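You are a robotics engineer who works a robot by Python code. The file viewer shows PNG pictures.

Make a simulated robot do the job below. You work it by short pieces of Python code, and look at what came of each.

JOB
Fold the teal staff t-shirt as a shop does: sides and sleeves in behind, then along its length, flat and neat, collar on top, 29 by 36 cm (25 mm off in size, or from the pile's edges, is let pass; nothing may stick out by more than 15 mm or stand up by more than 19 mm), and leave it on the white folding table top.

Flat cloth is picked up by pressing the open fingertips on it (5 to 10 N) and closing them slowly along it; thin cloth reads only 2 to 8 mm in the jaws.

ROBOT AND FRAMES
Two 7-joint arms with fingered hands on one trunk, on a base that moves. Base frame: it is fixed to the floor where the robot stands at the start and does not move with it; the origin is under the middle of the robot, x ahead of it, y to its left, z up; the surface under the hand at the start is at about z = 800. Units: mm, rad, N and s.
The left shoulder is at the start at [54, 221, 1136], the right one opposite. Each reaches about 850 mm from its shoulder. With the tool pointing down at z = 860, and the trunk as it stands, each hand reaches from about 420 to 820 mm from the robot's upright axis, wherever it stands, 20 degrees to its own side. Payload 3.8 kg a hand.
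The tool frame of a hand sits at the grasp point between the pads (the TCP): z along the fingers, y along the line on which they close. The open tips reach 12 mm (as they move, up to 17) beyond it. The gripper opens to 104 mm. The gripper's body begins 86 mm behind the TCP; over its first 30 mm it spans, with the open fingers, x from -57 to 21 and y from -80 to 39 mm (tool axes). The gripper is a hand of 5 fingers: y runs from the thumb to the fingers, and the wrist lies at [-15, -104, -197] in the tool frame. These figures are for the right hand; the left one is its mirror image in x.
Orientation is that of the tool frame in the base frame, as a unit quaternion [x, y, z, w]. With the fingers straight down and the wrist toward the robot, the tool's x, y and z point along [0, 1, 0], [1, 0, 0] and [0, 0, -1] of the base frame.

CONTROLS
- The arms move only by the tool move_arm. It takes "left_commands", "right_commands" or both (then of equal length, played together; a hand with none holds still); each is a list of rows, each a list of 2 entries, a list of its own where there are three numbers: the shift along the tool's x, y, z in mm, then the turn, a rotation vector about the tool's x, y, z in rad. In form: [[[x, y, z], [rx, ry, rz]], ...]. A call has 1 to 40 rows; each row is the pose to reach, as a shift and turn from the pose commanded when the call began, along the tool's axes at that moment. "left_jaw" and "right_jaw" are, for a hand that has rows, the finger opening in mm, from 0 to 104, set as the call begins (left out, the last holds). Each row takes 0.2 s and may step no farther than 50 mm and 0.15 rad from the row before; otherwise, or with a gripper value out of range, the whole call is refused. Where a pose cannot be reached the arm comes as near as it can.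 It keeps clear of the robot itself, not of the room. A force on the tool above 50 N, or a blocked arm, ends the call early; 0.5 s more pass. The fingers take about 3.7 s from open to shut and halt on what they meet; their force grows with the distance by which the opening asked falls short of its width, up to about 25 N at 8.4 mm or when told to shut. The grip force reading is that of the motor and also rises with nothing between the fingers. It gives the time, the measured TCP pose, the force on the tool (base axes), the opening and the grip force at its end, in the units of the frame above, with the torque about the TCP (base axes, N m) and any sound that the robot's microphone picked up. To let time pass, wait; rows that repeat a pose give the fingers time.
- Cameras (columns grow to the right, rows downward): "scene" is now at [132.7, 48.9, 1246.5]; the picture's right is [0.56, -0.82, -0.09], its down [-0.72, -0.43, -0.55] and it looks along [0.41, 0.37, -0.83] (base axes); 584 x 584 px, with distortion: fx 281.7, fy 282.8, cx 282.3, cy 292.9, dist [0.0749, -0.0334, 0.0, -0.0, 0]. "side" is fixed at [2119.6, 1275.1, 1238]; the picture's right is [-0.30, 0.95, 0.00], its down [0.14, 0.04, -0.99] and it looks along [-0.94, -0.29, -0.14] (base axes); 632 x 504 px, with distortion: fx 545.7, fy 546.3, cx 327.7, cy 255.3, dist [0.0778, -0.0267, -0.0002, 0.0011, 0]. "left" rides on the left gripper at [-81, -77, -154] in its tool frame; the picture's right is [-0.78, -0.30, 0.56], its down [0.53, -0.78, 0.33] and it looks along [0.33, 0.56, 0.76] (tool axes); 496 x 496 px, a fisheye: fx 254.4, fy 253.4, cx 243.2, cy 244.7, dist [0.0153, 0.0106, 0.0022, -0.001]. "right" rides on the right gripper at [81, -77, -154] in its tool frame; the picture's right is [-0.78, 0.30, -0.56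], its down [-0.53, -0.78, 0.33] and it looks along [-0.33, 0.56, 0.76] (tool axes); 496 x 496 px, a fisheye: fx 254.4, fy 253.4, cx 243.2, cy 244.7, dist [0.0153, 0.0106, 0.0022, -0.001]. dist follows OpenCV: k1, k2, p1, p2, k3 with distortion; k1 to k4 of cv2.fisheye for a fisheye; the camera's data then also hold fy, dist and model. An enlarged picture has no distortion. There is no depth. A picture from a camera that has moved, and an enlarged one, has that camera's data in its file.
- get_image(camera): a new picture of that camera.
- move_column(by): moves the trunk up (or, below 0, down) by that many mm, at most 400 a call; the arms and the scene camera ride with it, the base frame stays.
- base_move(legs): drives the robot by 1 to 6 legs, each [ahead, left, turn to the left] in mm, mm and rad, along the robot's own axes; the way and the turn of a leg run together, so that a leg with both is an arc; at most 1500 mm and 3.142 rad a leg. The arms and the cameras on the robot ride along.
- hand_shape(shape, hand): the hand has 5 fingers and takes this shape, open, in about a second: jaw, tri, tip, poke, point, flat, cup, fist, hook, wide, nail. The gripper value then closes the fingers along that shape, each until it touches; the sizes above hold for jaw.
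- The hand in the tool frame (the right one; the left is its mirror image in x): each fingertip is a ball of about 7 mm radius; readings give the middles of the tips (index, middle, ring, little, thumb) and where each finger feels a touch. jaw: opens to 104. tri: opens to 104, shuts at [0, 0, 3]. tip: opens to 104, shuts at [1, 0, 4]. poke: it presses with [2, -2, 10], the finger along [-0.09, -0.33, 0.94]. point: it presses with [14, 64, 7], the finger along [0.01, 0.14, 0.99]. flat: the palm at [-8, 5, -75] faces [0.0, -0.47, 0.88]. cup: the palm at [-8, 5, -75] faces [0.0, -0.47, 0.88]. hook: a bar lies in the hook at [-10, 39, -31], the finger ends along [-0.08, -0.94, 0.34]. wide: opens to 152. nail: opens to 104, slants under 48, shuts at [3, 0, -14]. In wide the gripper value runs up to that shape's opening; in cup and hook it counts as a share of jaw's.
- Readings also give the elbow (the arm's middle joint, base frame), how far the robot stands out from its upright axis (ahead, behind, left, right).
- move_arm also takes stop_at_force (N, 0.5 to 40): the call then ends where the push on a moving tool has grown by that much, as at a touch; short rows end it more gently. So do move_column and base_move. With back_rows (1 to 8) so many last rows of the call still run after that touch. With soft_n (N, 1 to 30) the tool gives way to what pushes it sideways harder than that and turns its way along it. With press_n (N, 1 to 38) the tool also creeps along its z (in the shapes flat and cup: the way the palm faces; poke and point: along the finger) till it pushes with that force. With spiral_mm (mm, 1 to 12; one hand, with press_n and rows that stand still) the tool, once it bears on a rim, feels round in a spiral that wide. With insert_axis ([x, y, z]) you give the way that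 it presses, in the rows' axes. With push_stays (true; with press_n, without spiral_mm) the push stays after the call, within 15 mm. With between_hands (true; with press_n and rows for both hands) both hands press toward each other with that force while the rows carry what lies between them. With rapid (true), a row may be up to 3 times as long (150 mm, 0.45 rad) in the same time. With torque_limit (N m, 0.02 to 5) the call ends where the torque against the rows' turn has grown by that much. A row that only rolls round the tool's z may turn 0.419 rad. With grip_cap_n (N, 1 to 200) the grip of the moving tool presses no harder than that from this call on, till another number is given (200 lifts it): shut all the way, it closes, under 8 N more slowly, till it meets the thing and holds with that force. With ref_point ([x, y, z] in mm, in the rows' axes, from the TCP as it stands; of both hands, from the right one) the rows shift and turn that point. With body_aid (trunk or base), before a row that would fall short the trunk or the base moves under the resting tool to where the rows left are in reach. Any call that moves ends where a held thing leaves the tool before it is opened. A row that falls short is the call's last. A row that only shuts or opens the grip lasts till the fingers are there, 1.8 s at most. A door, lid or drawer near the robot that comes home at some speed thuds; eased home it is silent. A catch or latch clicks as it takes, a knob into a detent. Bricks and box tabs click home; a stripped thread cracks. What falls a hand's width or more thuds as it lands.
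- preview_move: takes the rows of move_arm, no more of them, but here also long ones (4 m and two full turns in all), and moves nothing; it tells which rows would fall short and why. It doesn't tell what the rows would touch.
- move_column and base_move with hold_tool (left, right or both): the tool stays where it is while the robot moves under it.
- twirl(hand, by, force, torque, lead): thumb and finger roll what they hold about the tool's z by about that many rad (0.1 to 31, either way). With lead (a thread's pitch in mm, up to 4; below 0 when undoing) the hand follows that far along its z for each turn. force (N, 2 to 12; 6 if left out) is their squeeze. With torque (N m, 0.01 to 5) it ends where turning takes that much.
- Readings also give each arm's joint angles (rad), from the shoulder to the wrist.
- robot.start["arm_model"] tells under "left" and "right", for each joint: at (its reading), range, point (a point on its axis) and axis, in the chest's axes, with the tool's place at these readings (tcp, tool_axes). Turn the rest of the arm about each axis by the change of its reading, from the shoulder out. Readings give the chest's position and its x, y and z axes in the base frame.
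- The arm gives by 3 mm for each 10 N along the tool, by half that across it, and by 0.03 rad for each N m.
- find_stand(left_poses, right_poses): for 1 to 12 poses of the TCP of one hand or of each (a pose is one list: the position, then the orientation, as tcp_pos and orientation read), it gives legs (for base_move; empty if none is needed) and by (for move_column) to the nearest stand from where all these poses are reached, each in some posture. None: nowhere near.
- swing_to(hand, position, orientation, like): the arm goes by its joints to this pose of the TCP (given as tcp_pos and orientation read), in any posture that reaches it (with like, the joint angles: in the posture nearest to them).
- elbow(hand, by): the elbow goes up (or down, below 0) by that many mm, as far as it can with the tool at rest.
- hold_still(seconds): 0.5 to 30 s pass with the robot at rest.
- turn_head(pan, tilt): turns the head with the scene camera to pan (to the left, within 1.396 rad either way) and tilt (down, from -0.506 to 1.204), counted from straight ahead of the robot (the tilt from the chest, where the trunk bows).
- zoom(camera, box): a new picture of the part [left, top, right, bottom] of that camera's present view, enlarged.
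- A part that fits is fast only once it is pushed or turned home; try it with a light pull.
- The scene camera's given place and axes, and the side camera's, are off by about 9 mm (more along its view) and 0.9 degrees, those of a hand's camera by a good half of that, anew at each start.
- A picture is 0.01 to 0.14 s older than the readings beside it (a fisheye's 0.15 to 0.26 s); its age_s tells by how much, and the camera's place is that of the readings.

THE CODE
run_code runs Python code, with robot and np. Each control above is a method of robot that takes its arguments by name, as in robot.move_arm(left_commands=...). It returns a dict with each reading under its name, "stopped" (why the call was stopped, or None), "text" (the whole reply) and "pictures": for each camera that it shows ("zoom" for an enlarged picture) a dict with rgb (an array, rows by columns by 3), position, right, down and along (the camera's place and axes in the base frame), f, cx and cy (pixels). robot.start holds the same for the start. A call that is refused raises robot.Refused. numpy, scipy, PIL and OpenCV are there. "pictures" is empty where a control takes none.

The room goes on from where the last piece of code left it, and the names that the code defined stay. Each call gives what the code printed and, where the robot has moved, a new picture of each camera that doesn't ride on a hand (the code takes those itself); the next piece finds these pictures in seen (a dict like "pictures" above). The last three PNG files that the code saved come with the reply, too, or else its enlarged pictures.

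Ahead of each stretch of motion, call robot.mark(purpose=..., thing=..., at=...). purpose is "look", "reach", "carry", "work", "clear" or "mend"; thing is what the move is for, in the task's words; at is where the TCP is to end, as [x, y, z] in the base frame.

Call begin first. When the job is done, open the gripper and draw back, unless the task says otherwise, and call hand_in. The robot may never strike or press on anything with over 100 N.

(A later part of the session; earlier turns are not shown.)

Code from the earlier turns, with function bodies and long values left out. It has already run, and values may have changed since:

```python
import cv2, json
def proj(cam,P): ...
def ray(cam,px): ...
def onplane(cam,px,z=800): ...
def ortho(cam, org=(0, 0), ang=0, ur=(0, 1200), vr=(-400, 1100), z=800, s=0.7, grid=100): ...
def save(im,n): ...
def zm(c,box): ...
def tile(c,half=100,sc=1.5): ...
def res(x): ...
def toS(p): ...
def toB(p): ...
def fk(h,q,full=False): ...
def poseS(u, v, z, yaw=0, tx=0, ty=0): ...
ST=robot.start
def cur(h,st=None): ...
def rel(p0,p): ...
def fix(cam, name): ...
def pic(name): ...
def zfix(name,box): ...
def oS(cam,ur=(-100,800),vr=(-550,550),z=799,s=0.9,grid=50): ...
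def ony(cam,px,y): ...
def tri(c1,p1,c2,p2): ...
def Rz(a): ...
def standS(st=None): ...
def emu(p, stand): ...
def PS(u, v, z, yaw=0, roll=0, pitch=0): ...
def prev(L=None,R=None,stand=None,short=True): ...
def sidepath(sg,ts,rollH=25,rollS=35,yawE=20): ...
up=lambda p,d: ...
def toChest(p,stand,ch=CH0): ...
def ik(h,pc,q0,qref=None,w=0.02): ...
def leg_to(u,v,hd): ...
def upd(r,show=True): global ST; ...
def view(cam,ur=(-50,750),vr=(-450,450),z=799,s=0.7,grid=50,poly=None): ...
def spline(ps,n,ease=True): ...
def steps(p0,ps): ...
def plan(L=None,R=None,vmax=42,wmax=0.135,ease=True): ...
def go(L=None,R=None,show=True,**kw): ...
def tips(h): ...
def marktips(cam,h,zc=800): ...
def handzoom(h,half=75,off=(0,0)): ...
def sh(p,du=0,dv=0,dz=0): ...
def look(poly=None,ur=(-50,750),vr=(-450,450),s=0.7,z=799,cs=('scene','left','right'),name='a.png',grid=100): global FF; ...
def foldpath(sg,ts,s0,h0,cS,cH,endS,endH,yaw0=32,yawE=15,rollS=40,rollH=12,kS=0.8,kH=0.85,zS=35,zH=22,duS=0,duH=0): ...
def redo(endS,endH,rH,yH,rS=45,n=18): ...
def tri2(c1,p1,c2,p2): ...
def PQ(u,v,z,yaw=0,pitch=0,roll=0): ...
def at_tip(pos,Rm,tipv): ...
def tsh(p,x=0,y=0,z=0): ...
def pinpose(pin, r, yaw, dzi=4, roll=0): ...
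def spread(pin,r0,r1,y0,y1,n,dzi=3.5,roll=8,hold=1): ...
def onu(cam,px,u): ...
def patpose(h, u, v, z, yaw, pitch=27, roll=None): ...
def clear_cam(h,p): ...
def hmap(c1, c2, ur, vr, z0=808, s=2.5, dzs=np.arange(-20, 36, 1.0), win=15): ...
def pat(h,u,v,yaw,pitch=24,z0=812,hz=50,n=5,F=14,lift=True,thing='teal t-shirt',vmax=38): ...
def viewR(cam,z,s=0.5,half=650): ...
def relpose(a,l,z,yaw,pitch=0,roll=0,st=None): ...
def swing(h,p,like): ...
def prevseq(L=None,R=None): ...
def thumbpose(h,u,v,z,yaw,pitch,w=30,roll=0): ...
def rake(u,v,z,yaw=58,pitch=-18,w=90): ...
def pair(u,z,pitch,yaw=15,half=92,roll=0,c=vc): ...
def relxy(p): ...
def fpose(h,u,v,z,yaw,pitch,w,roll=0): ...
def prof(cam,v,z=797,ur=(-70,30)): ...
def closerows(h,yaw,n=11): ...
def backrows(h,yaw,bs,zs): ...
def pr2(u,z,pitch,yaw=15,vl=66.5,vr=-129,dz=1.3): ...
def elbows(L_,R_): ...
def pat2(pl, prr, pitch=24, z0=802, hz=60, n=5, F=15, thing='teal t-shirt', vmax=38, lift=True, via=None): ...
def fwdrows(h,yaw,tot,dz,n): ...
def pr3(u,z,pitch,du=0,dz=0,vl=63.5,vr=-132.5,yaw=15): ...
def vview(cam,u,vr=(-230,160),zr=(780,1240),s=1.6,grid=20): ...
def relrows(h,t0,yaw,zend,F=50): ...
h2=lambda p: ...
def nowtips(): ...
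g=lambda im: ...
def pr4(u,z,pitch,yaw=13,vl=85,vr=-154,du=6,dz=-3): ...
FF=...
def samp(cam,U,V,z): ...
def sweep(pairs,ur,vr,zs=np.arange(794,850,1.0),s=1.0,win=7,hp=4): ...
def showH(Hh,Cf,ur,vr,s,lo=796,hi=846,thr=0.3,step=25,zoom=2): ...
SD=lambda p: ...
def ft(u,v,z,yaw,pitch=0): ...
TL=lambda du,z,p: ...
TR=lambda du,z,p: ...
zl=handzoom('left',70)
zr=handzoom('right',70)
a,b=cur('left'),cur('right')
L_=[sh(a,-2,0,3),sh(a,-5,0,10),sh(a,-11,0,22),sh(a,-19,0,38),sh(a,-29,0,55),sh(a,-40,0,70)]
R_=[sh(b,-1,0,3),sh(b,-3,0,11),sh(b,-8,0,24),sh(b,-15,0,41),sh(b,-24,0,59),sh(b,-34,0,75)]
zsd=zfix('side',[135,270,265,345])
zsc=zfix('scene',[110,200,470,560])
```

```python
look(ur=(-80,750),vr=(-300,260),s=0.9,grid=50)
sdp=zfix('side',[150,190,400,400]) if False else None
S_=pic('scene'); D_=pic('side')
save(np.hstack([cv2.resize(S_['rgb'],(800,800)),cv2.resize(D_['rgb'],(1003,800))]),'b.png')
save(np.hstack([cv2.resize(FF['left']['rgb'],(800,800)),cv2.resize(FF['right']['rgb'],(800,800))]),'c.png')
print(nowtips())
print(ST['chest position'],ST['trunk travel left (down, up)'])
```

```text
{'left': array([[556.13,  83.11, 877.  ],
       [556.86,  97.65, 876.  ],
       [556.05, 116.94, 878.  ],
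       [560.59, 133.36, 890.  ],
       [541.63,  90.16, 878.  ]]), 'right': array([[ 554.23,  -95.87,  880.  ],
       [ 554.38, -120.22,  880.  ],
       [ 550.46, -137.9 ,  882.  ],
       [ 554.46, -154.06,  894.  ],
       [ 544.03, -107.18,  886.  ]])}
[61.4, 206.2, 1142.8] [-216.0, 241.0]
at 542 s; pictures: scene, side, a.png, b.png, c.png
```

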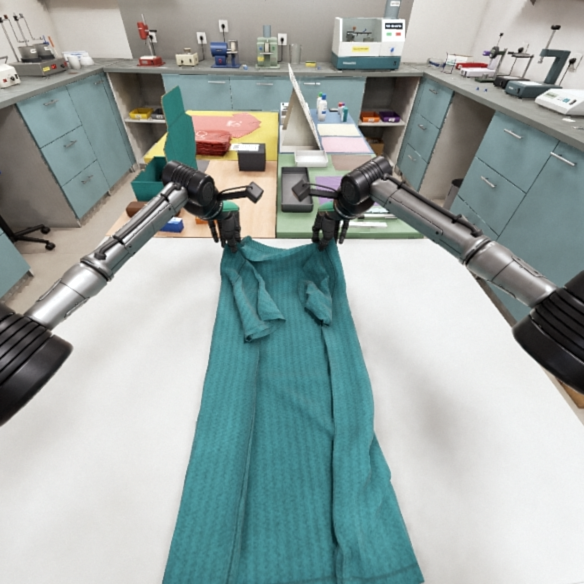

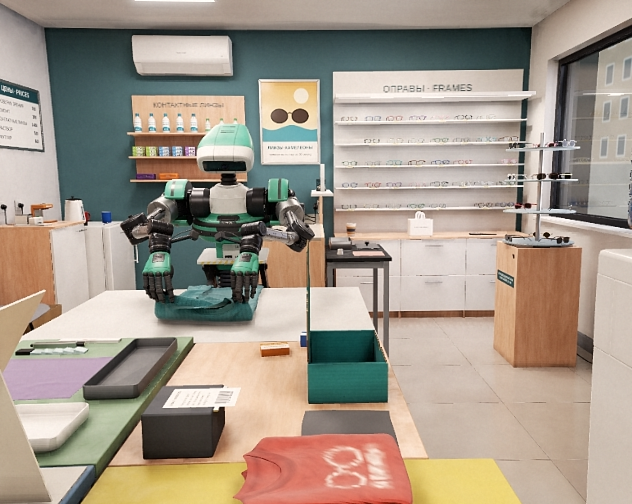

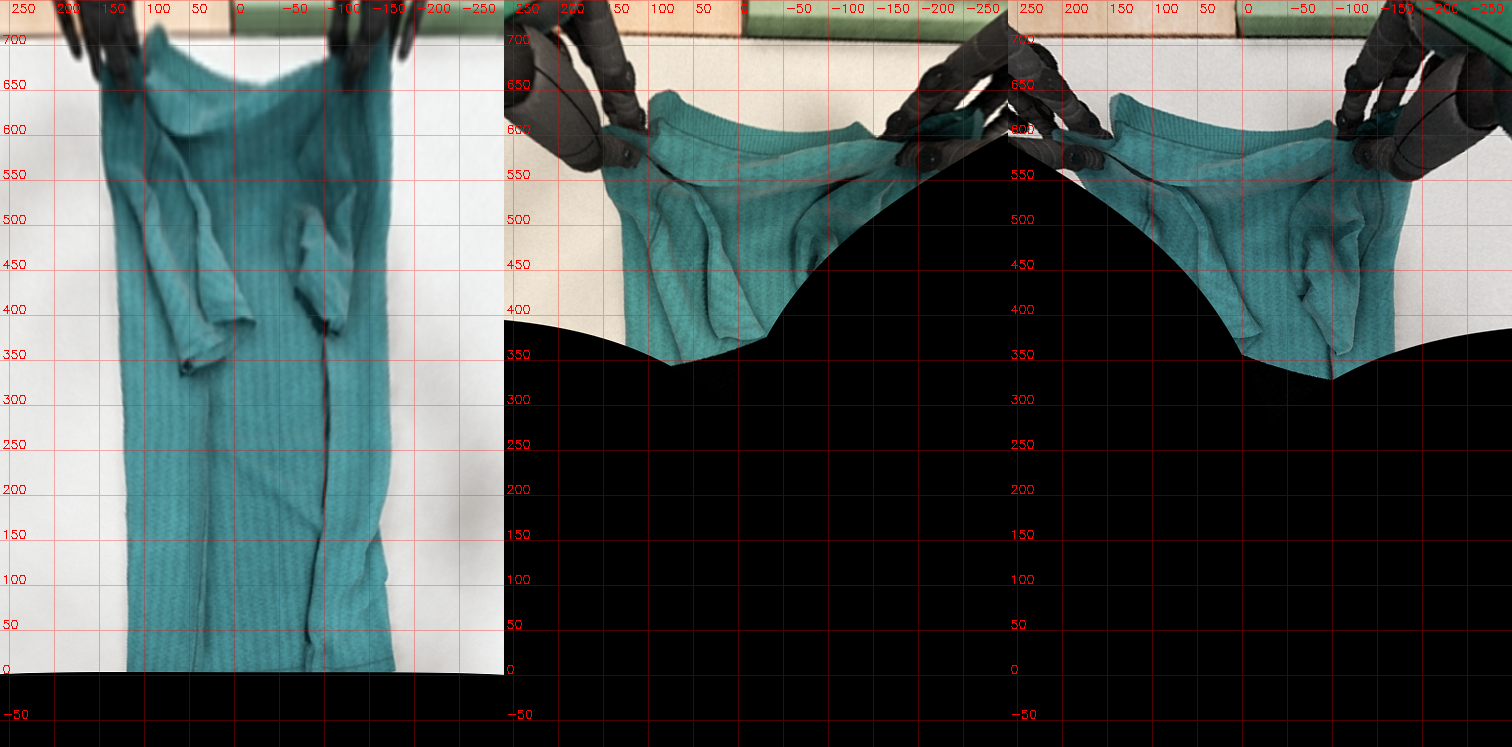

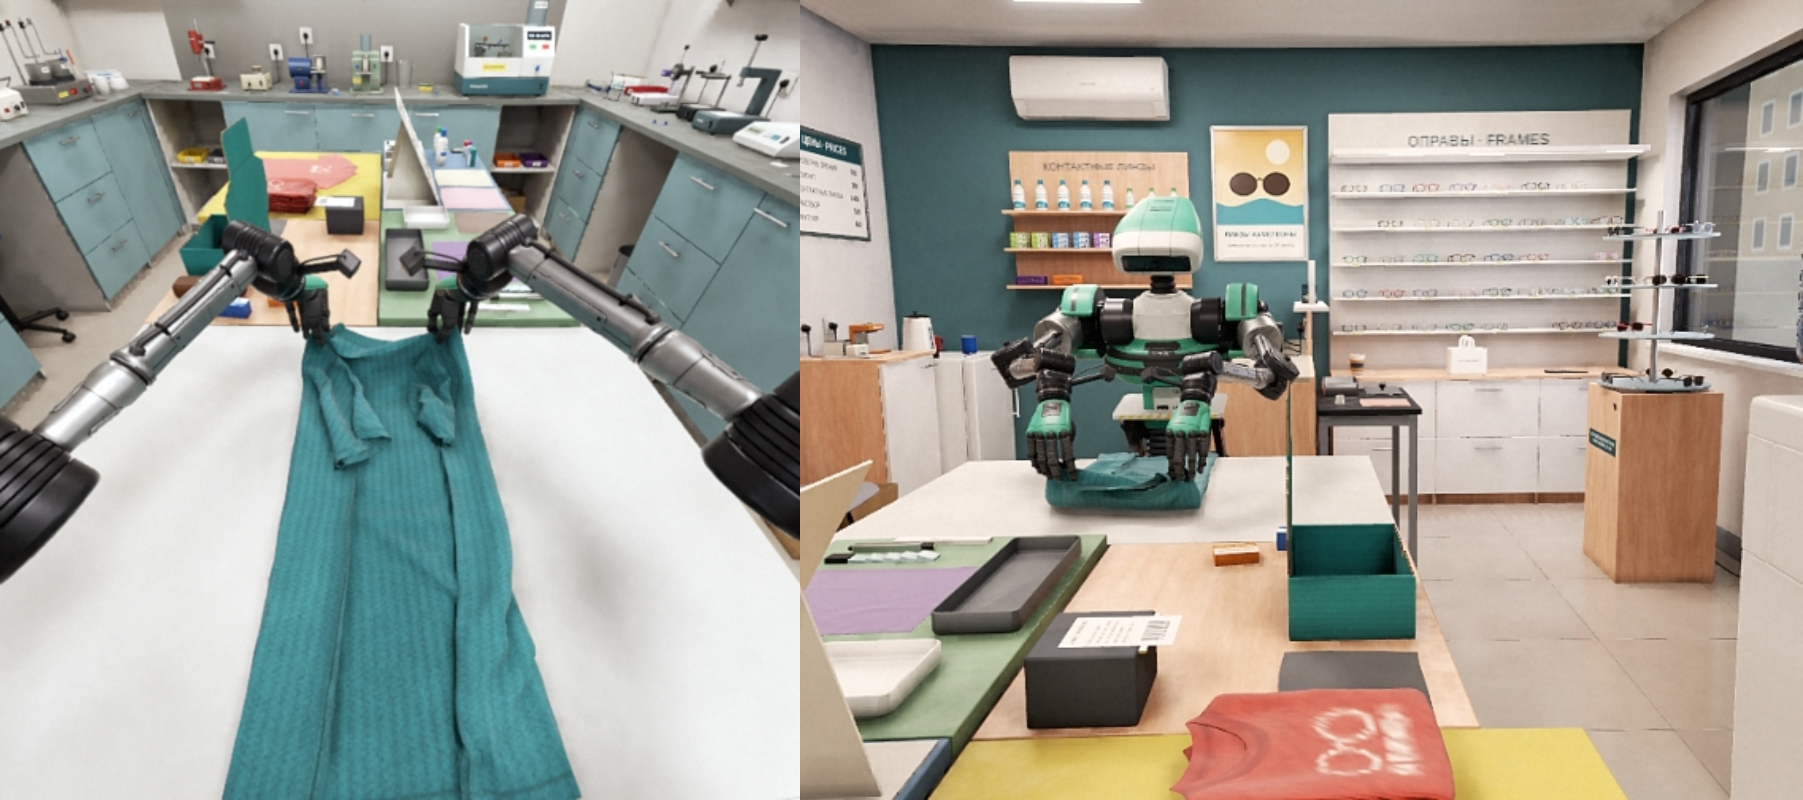

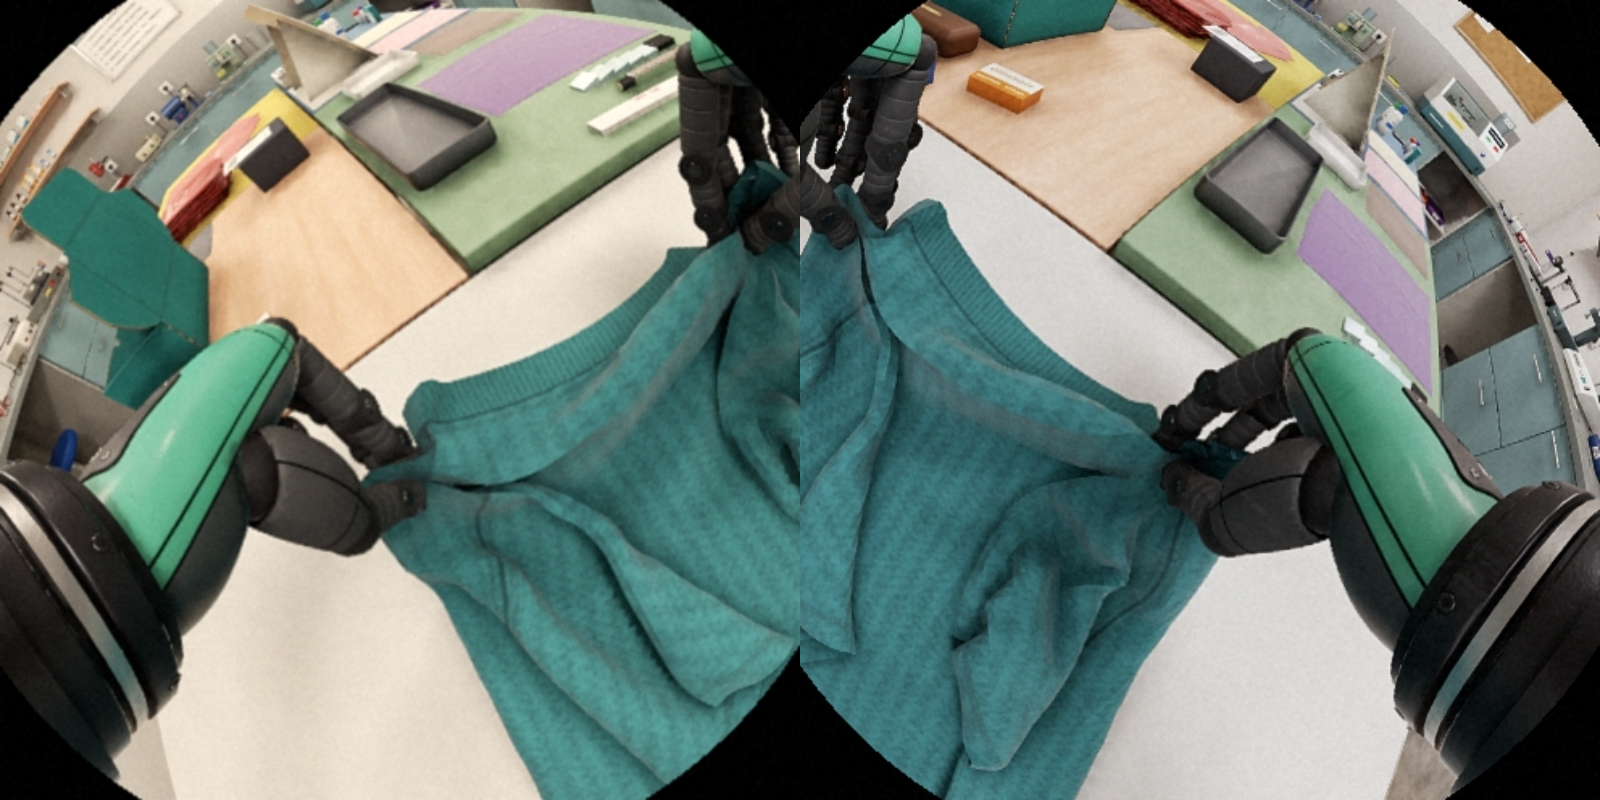

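```python
def pr5(u,h,pitch,yaw=6,roll=4,vl=88,vr=-118,du=0,dz=13):
    return PQ(u-du/2,vl,800+h+dz/2,-yaw,pitch,roll),PQ(u+du/2,vr,800+h-dz/2,yaw,pitch,-roll)
W=[pr5(440,150,2,du=-8,dz=4,vl=89,vr=-114),pr5(335,225,5,dz=10,vr=-116),pr5(272,256,8)]
Lp,Rp=plan([w[0] for w in W],[w[1] for w in W],vmax=26)
print(len(Lp)); print(prev(Lp,Rp)); elbows(Lp[::3],Rp[::3])
print(clear_cam('left',W[-1][0]),clear_cam('right',W[-1][1]))
stB=(-470,-22.4,0.0)
W2=[pr5(272,256,8),pr5(200,215,14,du=4,dz=10),pr5(130,155,24,du=8,dz=7),pr5(70,88,34,du=14,dz=0),pr5(30,32,42,du=18,dz=-5),pr5(-15,45,42,du=18,dz=-5)]
print(prevseq([(w[0],stB) for w in W2],[(w[1],stB) for w in W2]))
for w in W2: print(clear_cam('left',w[0]),clear_cam('right',w[1]))
```

```text
18
every row is in reach
left elbow z [1022. 1012. 1009. 1012. 1019. 1024.]
right elbow z [1054. 1050. 1052. 1062. 1073. 1081.]
(array([ 167.,   29., 1210.]), array([ 146.,  130., 1242.])) (array([ 167.,  -59., 1197.]), array([ 146., -160., 1229.]))
every row is in reach
(array([ 167.,   29., 1210.]), array([ 146.,  130., 1242.])) (array([ 167.,  -59., 1197.]), array([ 146., -160., 1229.]))
(array([  78.,   30., 1156.]), array([  54.,  132., 1185.])) (array([  82.,  -60., 1146.]), array([  58., -162., 1175.]))
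(array([ -16.,   32., 1073.]), array([ -45.,  135., 1095.])) (array([  -8.,  -62., 1066.]), array([ -37., -165., 1088.]))
(array([-96.,  34., 977.]), array([-128.,  137.,  992.])) (array([-82., -64., 977.]), array([-114., -167.,  992.]))
(array([-149.,   35.,  896.]), array([-183.,  138.,  905.])) (array([-131.,  -65.,  901.]), array([-165., -168.,  910.]))
(array([-194.,   35.,  909.]), array([-228.,  138.,  918.])) (array([-176.,  -65.,  914.]), array([-210., -168.,  923.]))
at 542 s; pictures: scene, side
```

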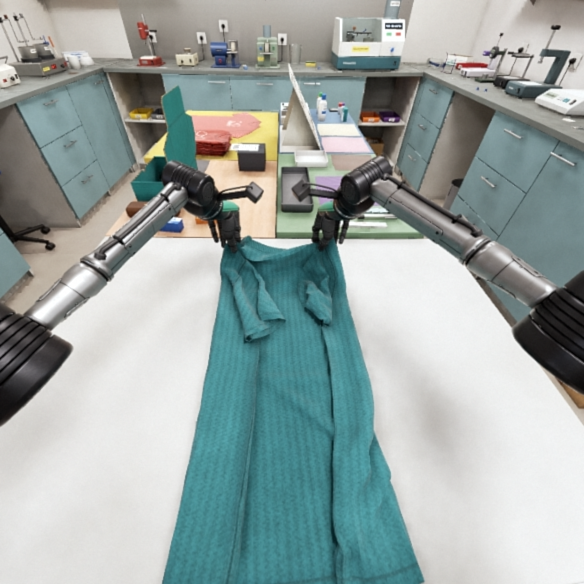

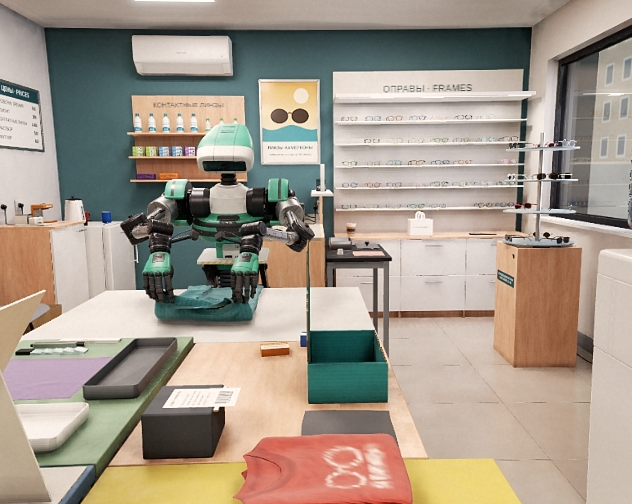

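```python
robot.mark(purpose='work',thing='teal t-shirt: fold the collar half over the hem half',at=[float(x) for x in W[-1][0][0]])
go(Lp,Rp)
look(ur=(-80,750),vr=(-300,260),s=0.9,grid=50)
S_=FF['scene']
save(np.hstack([cv2.resize(FF['left']['rgb'],(800,800)),cv2.resize(FF['right']['rgb'],(800,800))]),'c.png')
zz=zfix('side',[130,180,290,340]); save(zz['rgb'],'b.png')
```

```text
t 546.1 stopped None stand [-171.4  -22.4    0.5]
left [ 273.5   88.  1063. ] F [0.0, -0.2, 0.0] w 0.0 g 24.7 q [ 1.23  0.78 -0.69  2.37  0.92 -1.81  1.05]
right [ 273.  -118.3 1049.6] F [-0.7, 1.1, -0.8] w 2.4 g 25.0 q [ 1.4   0.88 -0.91  2.37  0.98 -1.68  1.17]
  > stops so far: 1
at 549 s; pictures: scene, side, a.png, c.png, b.png
```

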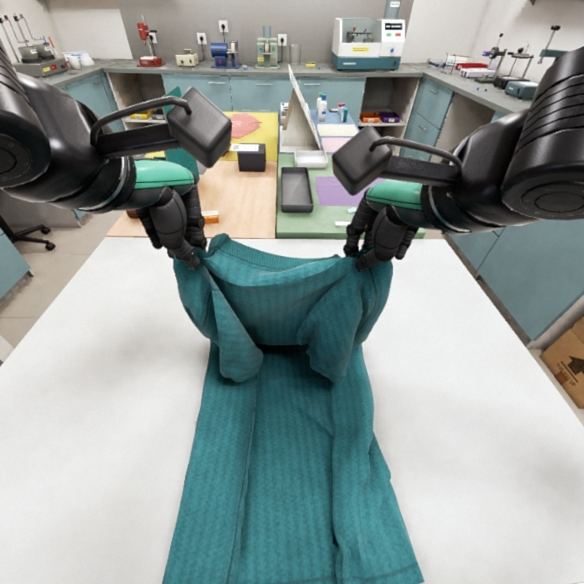

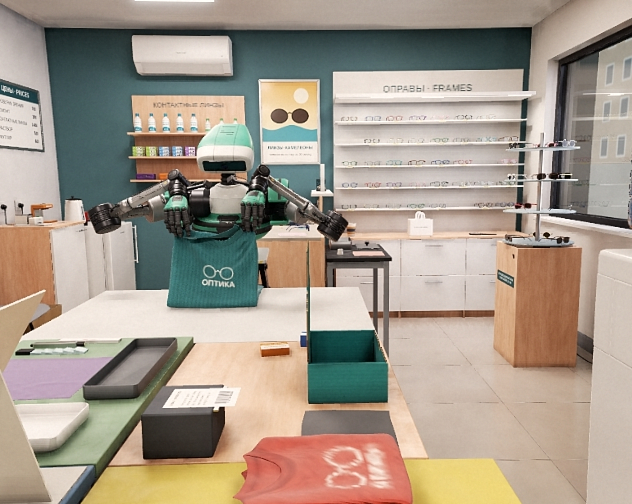

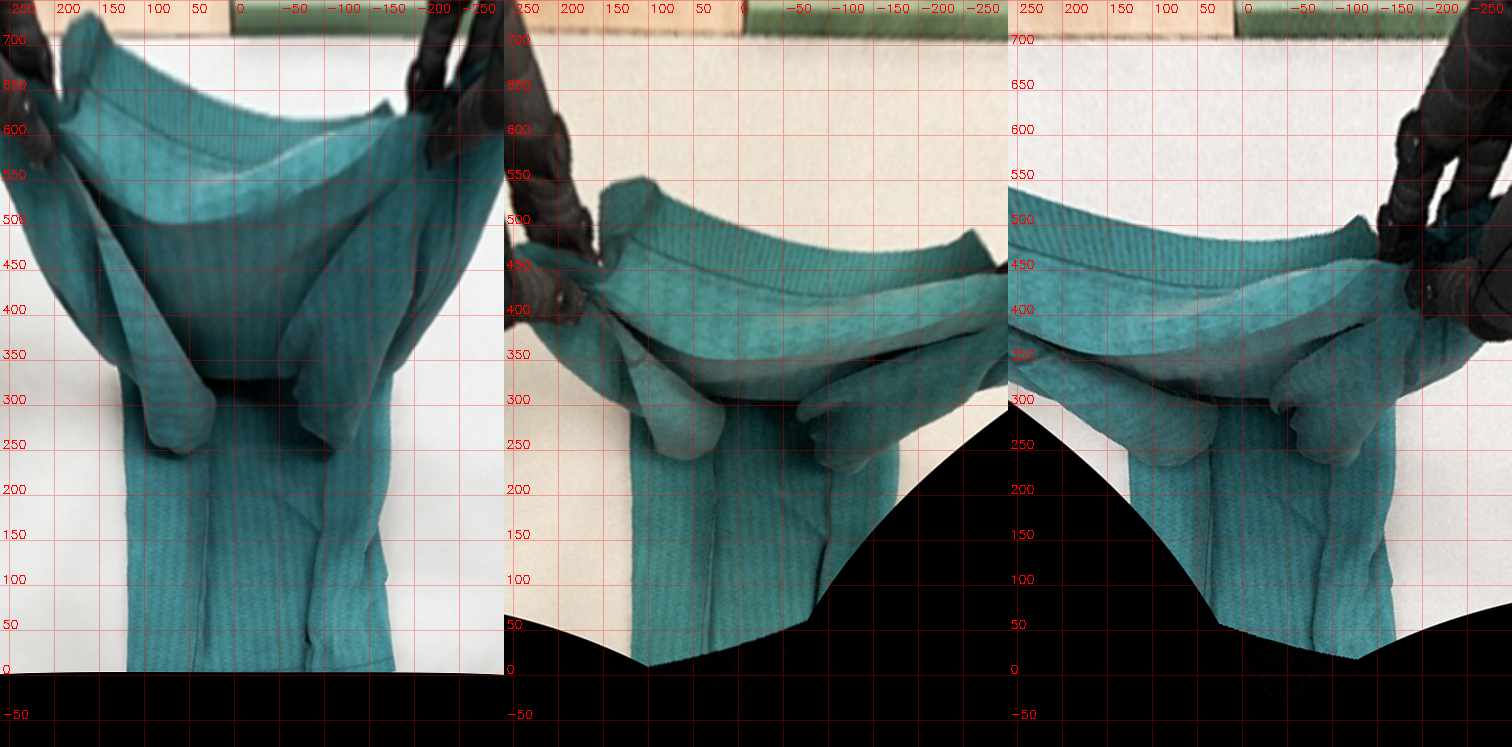

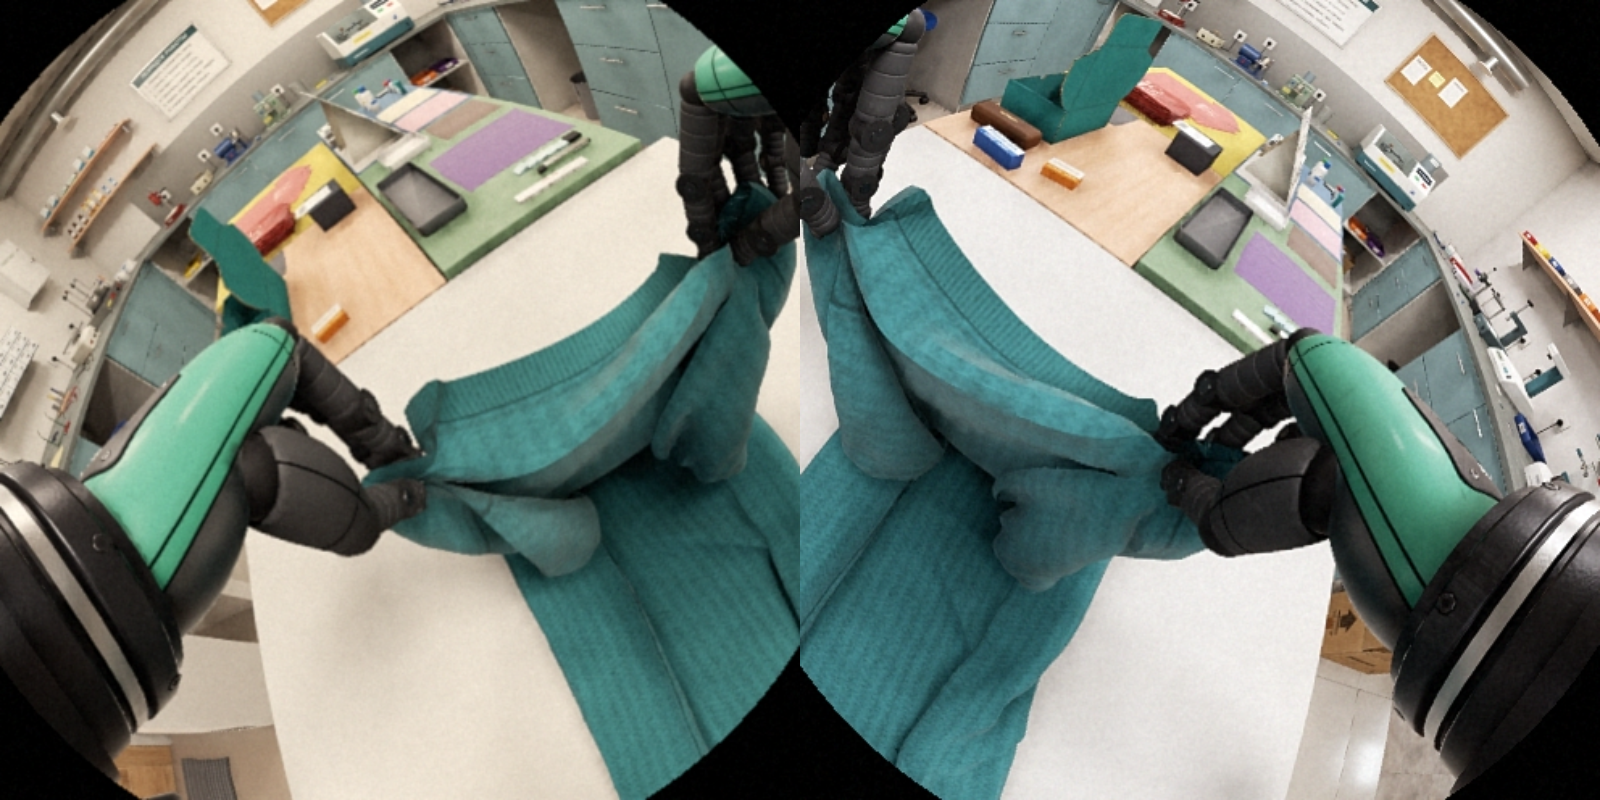

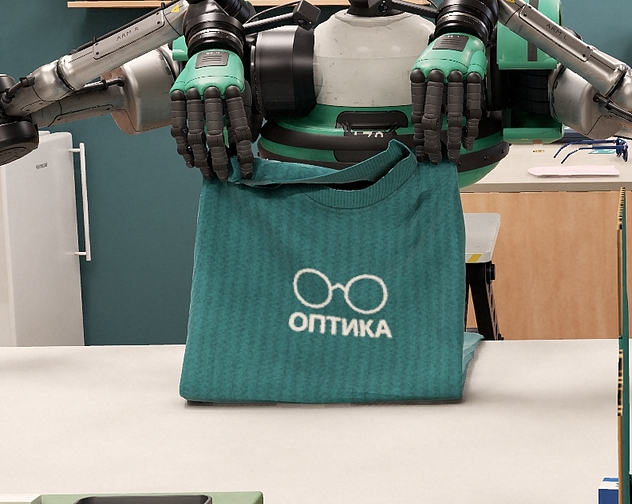

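```python
leg=leg_to(-468,-20,0.3); print(leg)
r=upd(robot.base_move(legs=[leg],hold_tool='both'))
print(r['text'][:300])
look(ur=(-120,650),vr=(-300,260),s=0.9,grid=50)
zz=zfix('side',[130,180,290,340]); save(zz['rgb'],'b.png')
```

```text
[-296.55674280532025, 4.406661482062283, -0.002961461018316577]
t 556.2 stopped None stand [-471.6  -19.     0.1]
left [ 268.6   87.4 1063.2] F [0.1, 0.0, -0.2] w 0.0 g 24.5 q [ 1.57  0.28 -0.85  1.01  0.77 -1.29  0.43]
right [ 268.8 -118.1 1049.1] F [-1.0, 0.6, -1.0] w 2.4 g 24.8 q [ 1.61  0.33 -1.02  1.02  0.88 -1.21  0.51]
time: 556.2
left_tcp_pos: [426.5, 445.2, 1063.2]
left_orientation: [0.625, 0.777, 0.033, 0.069]
left_force: [0.1, 0.0, -0.2]
left_moment: [-0.04, 0.0, -0.03]
left_gripper_width: 0.0
left_finger_force: 24.5
left_shape: jaw
left_fingertips: [[-5.2, 1.9, 4.4], [9.8, 3.2, 3.1], [27.8, -0.3, 0.9], [43.6,
at 557 s; pictures: scene, side, a.png, b.png
```

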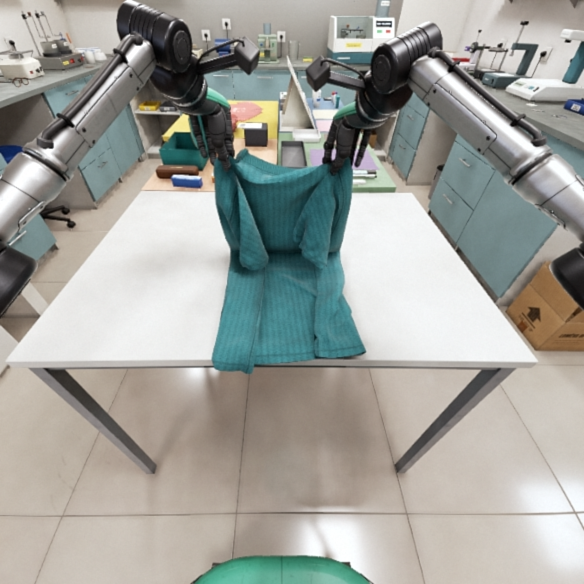

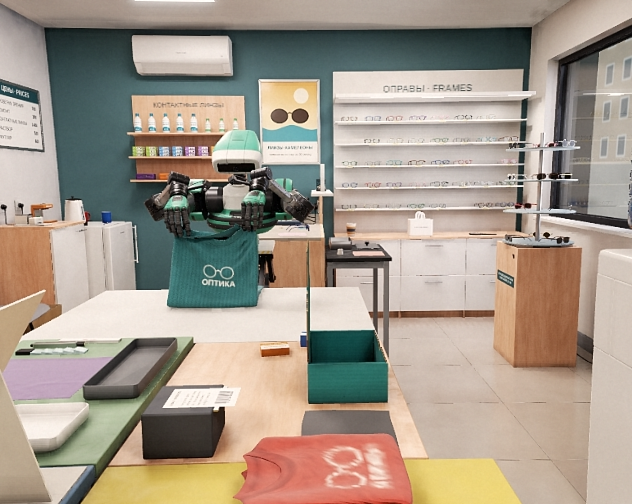

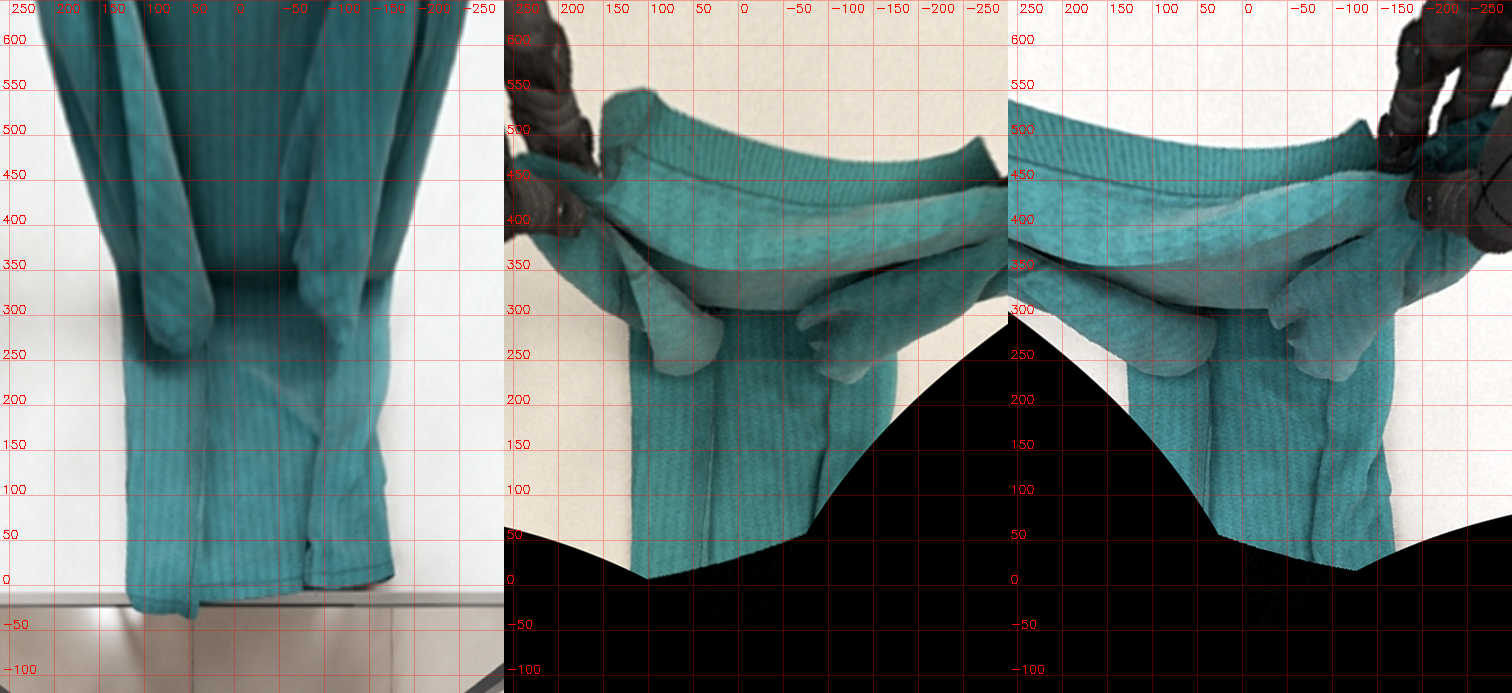

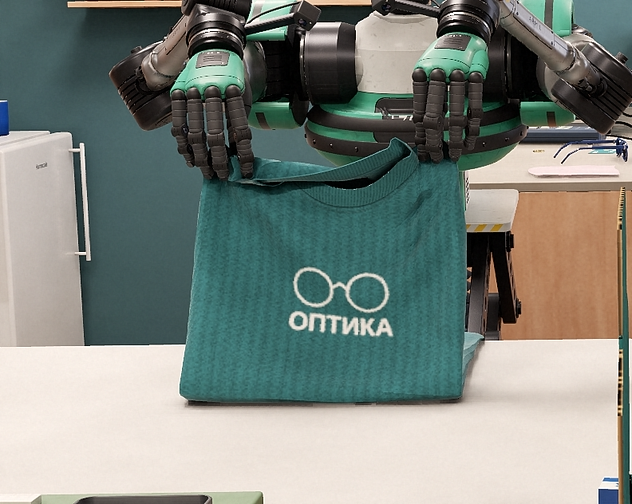

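```python
z1=zfix('scene',[190,240,390,400])
save(z1['rgb'],'a.png')
save(view(z1,(-80,380),(-220,170),799,2.2,20),'b.png')
z2=zfix('side',[150,220,280,320])
save(np.hstack([view(z2,(150,450),(-220,170),799,2,20),vview(z2,310,(-220,170),(780,1080),2)]),'c.png')
```

```text
at 557 s; pictures: a.png, b.png, c.png
```

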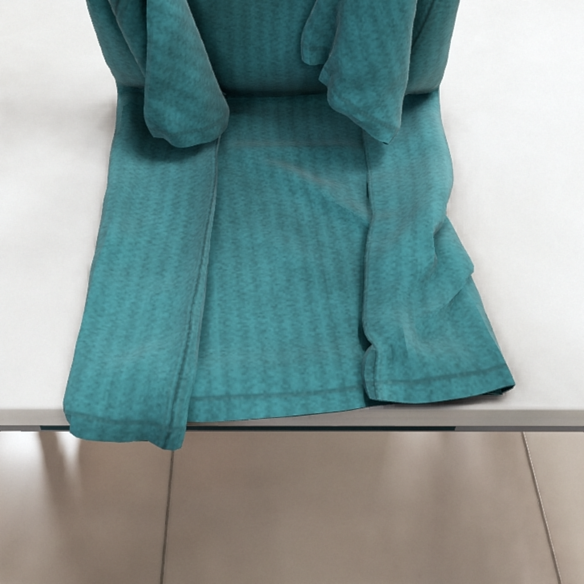

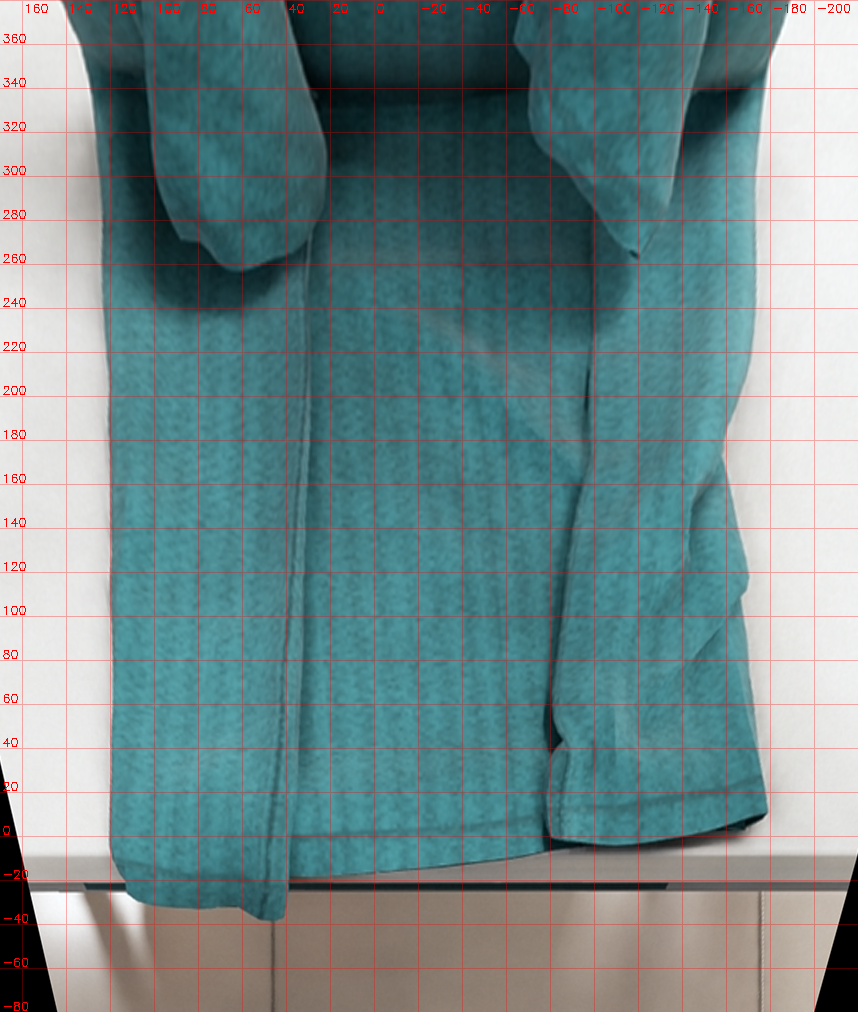

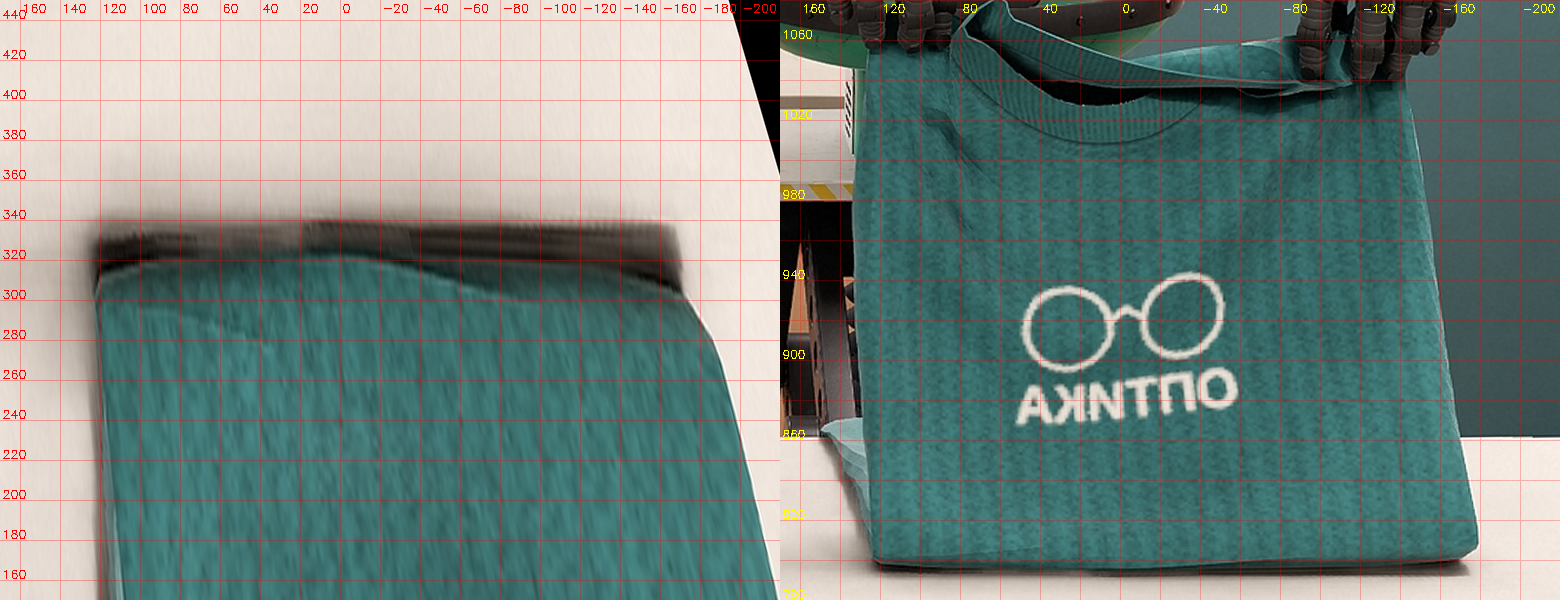

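```python
WA=[pr5(235,240,12,du=2,dz=11,vl=87,vr=-120),pr5(180,200,20,du=5,dz=9,vl=85,vr=-124),pr5(120,146,30,du=8,dz=6,vl=84,vr=-127)]
for pf in (45,55,65):
    WB=[pr5(65,86,(30+pf)/2,du=11,dz=0,vl=83,vr=-129),pr5(30,48,pf-5,du=13,dz=-3,vl=83,vr=-130),pr5(14,30,pf,du=13,dz=-5,vl=83,vr=-130),pr5(-30,30,pf,du=13,dz=-5,vl=83,vr=-130),pr5(-60,45,pf-5,du=13,dz=-5,vl=83,vr=-130)]
    print(pf,prev([w[0] for w in WA+WB],[w[1] for w in WA+WB]))
    print(clear_cam('left',WB[2][0]),clear_cam('right',WB[2][1]))
    elbows([w[0] for w in WA+WB],[w[1] for w in WA+WB])
print(ST['stands out'])
```

```text
45 every row is in reach
(array([-166.,   31.,  886.]), array([-200.,  134.,  892.])) (array([-153.,  -78.,  891.]), array([-187., -181.,  897.]))
left elbow z [1073. 1024.  983.  956.  947.  940.  949.  962.]
right elbow z [1092. 1052. 1015.  990.  979.  970.  975.  989.]
55 every row is in reach
(array([-174.,   32.,  856.]), array([-208.,  135.,  854.])) (array([-161.,  -79.,  861.]), array([-195., -182.,  859.]))
left elbow z [1073. 1024.  983.  951.  940.  934.  942.  957.]
right elbow z [1092. 1052. 1015.  984.  969.  960.  965.  980.]
65 every row is in reach
(array([-176.,   32.,  825.]), array([-209.,  135.,  816.])) (array([-163.,  -79.,  830.]), array([-196., -182.,  821.]))
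left elbow z [1073. 1024.  983.  948.  938.  930.  936.  952.]
right elbow z [1092. 1052. 1015.  980.  961.  951.  955.  971.]
[780.0, 370.0, 360.0, 370.0]
at 557 s; pictures: scene, side
```

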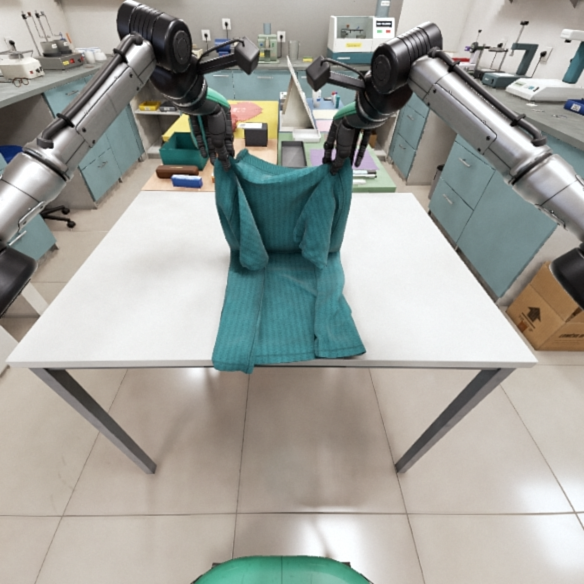

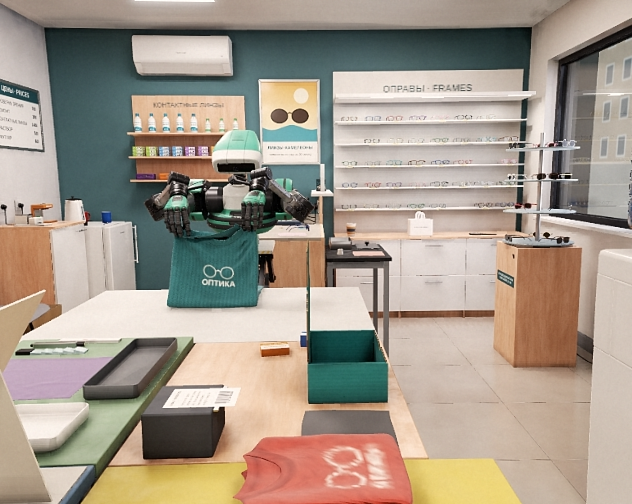

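```python
robot.mark(purpose='work',thing='teal t-shirt: lay the collar half down on the hem half',at=[float(x) for x in WB[2][0][0]])
Lp,Rp=plan([w[0] for w in WA],[w[1] for w in WA],vmax=18)
print(len(Lp))
go(Lp,Rp)
def chk():
    global z1,z2,FF
    z1=zfix('scene',[170,190,410,430]); z2=zfix('side',[150,220,280,330])
    save(np.hstack([z1['rgb'],cv2.resize(z2['rgb'],(732,584))]),'a.png')
    save(np.hstack([view(z1,(-100,380),(-220,170),802,1.6,20),view(z2,(-100,380),(-220,170),799,1.6,20)]),'b.png')
    FF={c:pic(c) for c in ('left','right')}
    save(np.hstack([cv2.resize(FF['left']['rgb'],(800,800)),cv2.resize(FF['right']['rgb'],(800,800))]),'c.png')
chk()
```

```text
14
t 559.9 stopped None stand [-471.6  -19.     0.1]
left [115.5  83.9 948.8] F [0.5, -0.8, 0.0] w 0.0 g 24.9 q [ 0.9   0.78 -0.88  2.1   0.18 -1.11  1.04]
right [ 123.3 -127.2  943. ] F [-0.8, 1.0, -0.7] w 2.4 g 25.1 q [ 1.06  0.87 -1.06  2.07  0.21 -1.05  1.17]
  > stops so far: 1
at 562 s; pictures: scene, side, a.png, b.png, c.png
```

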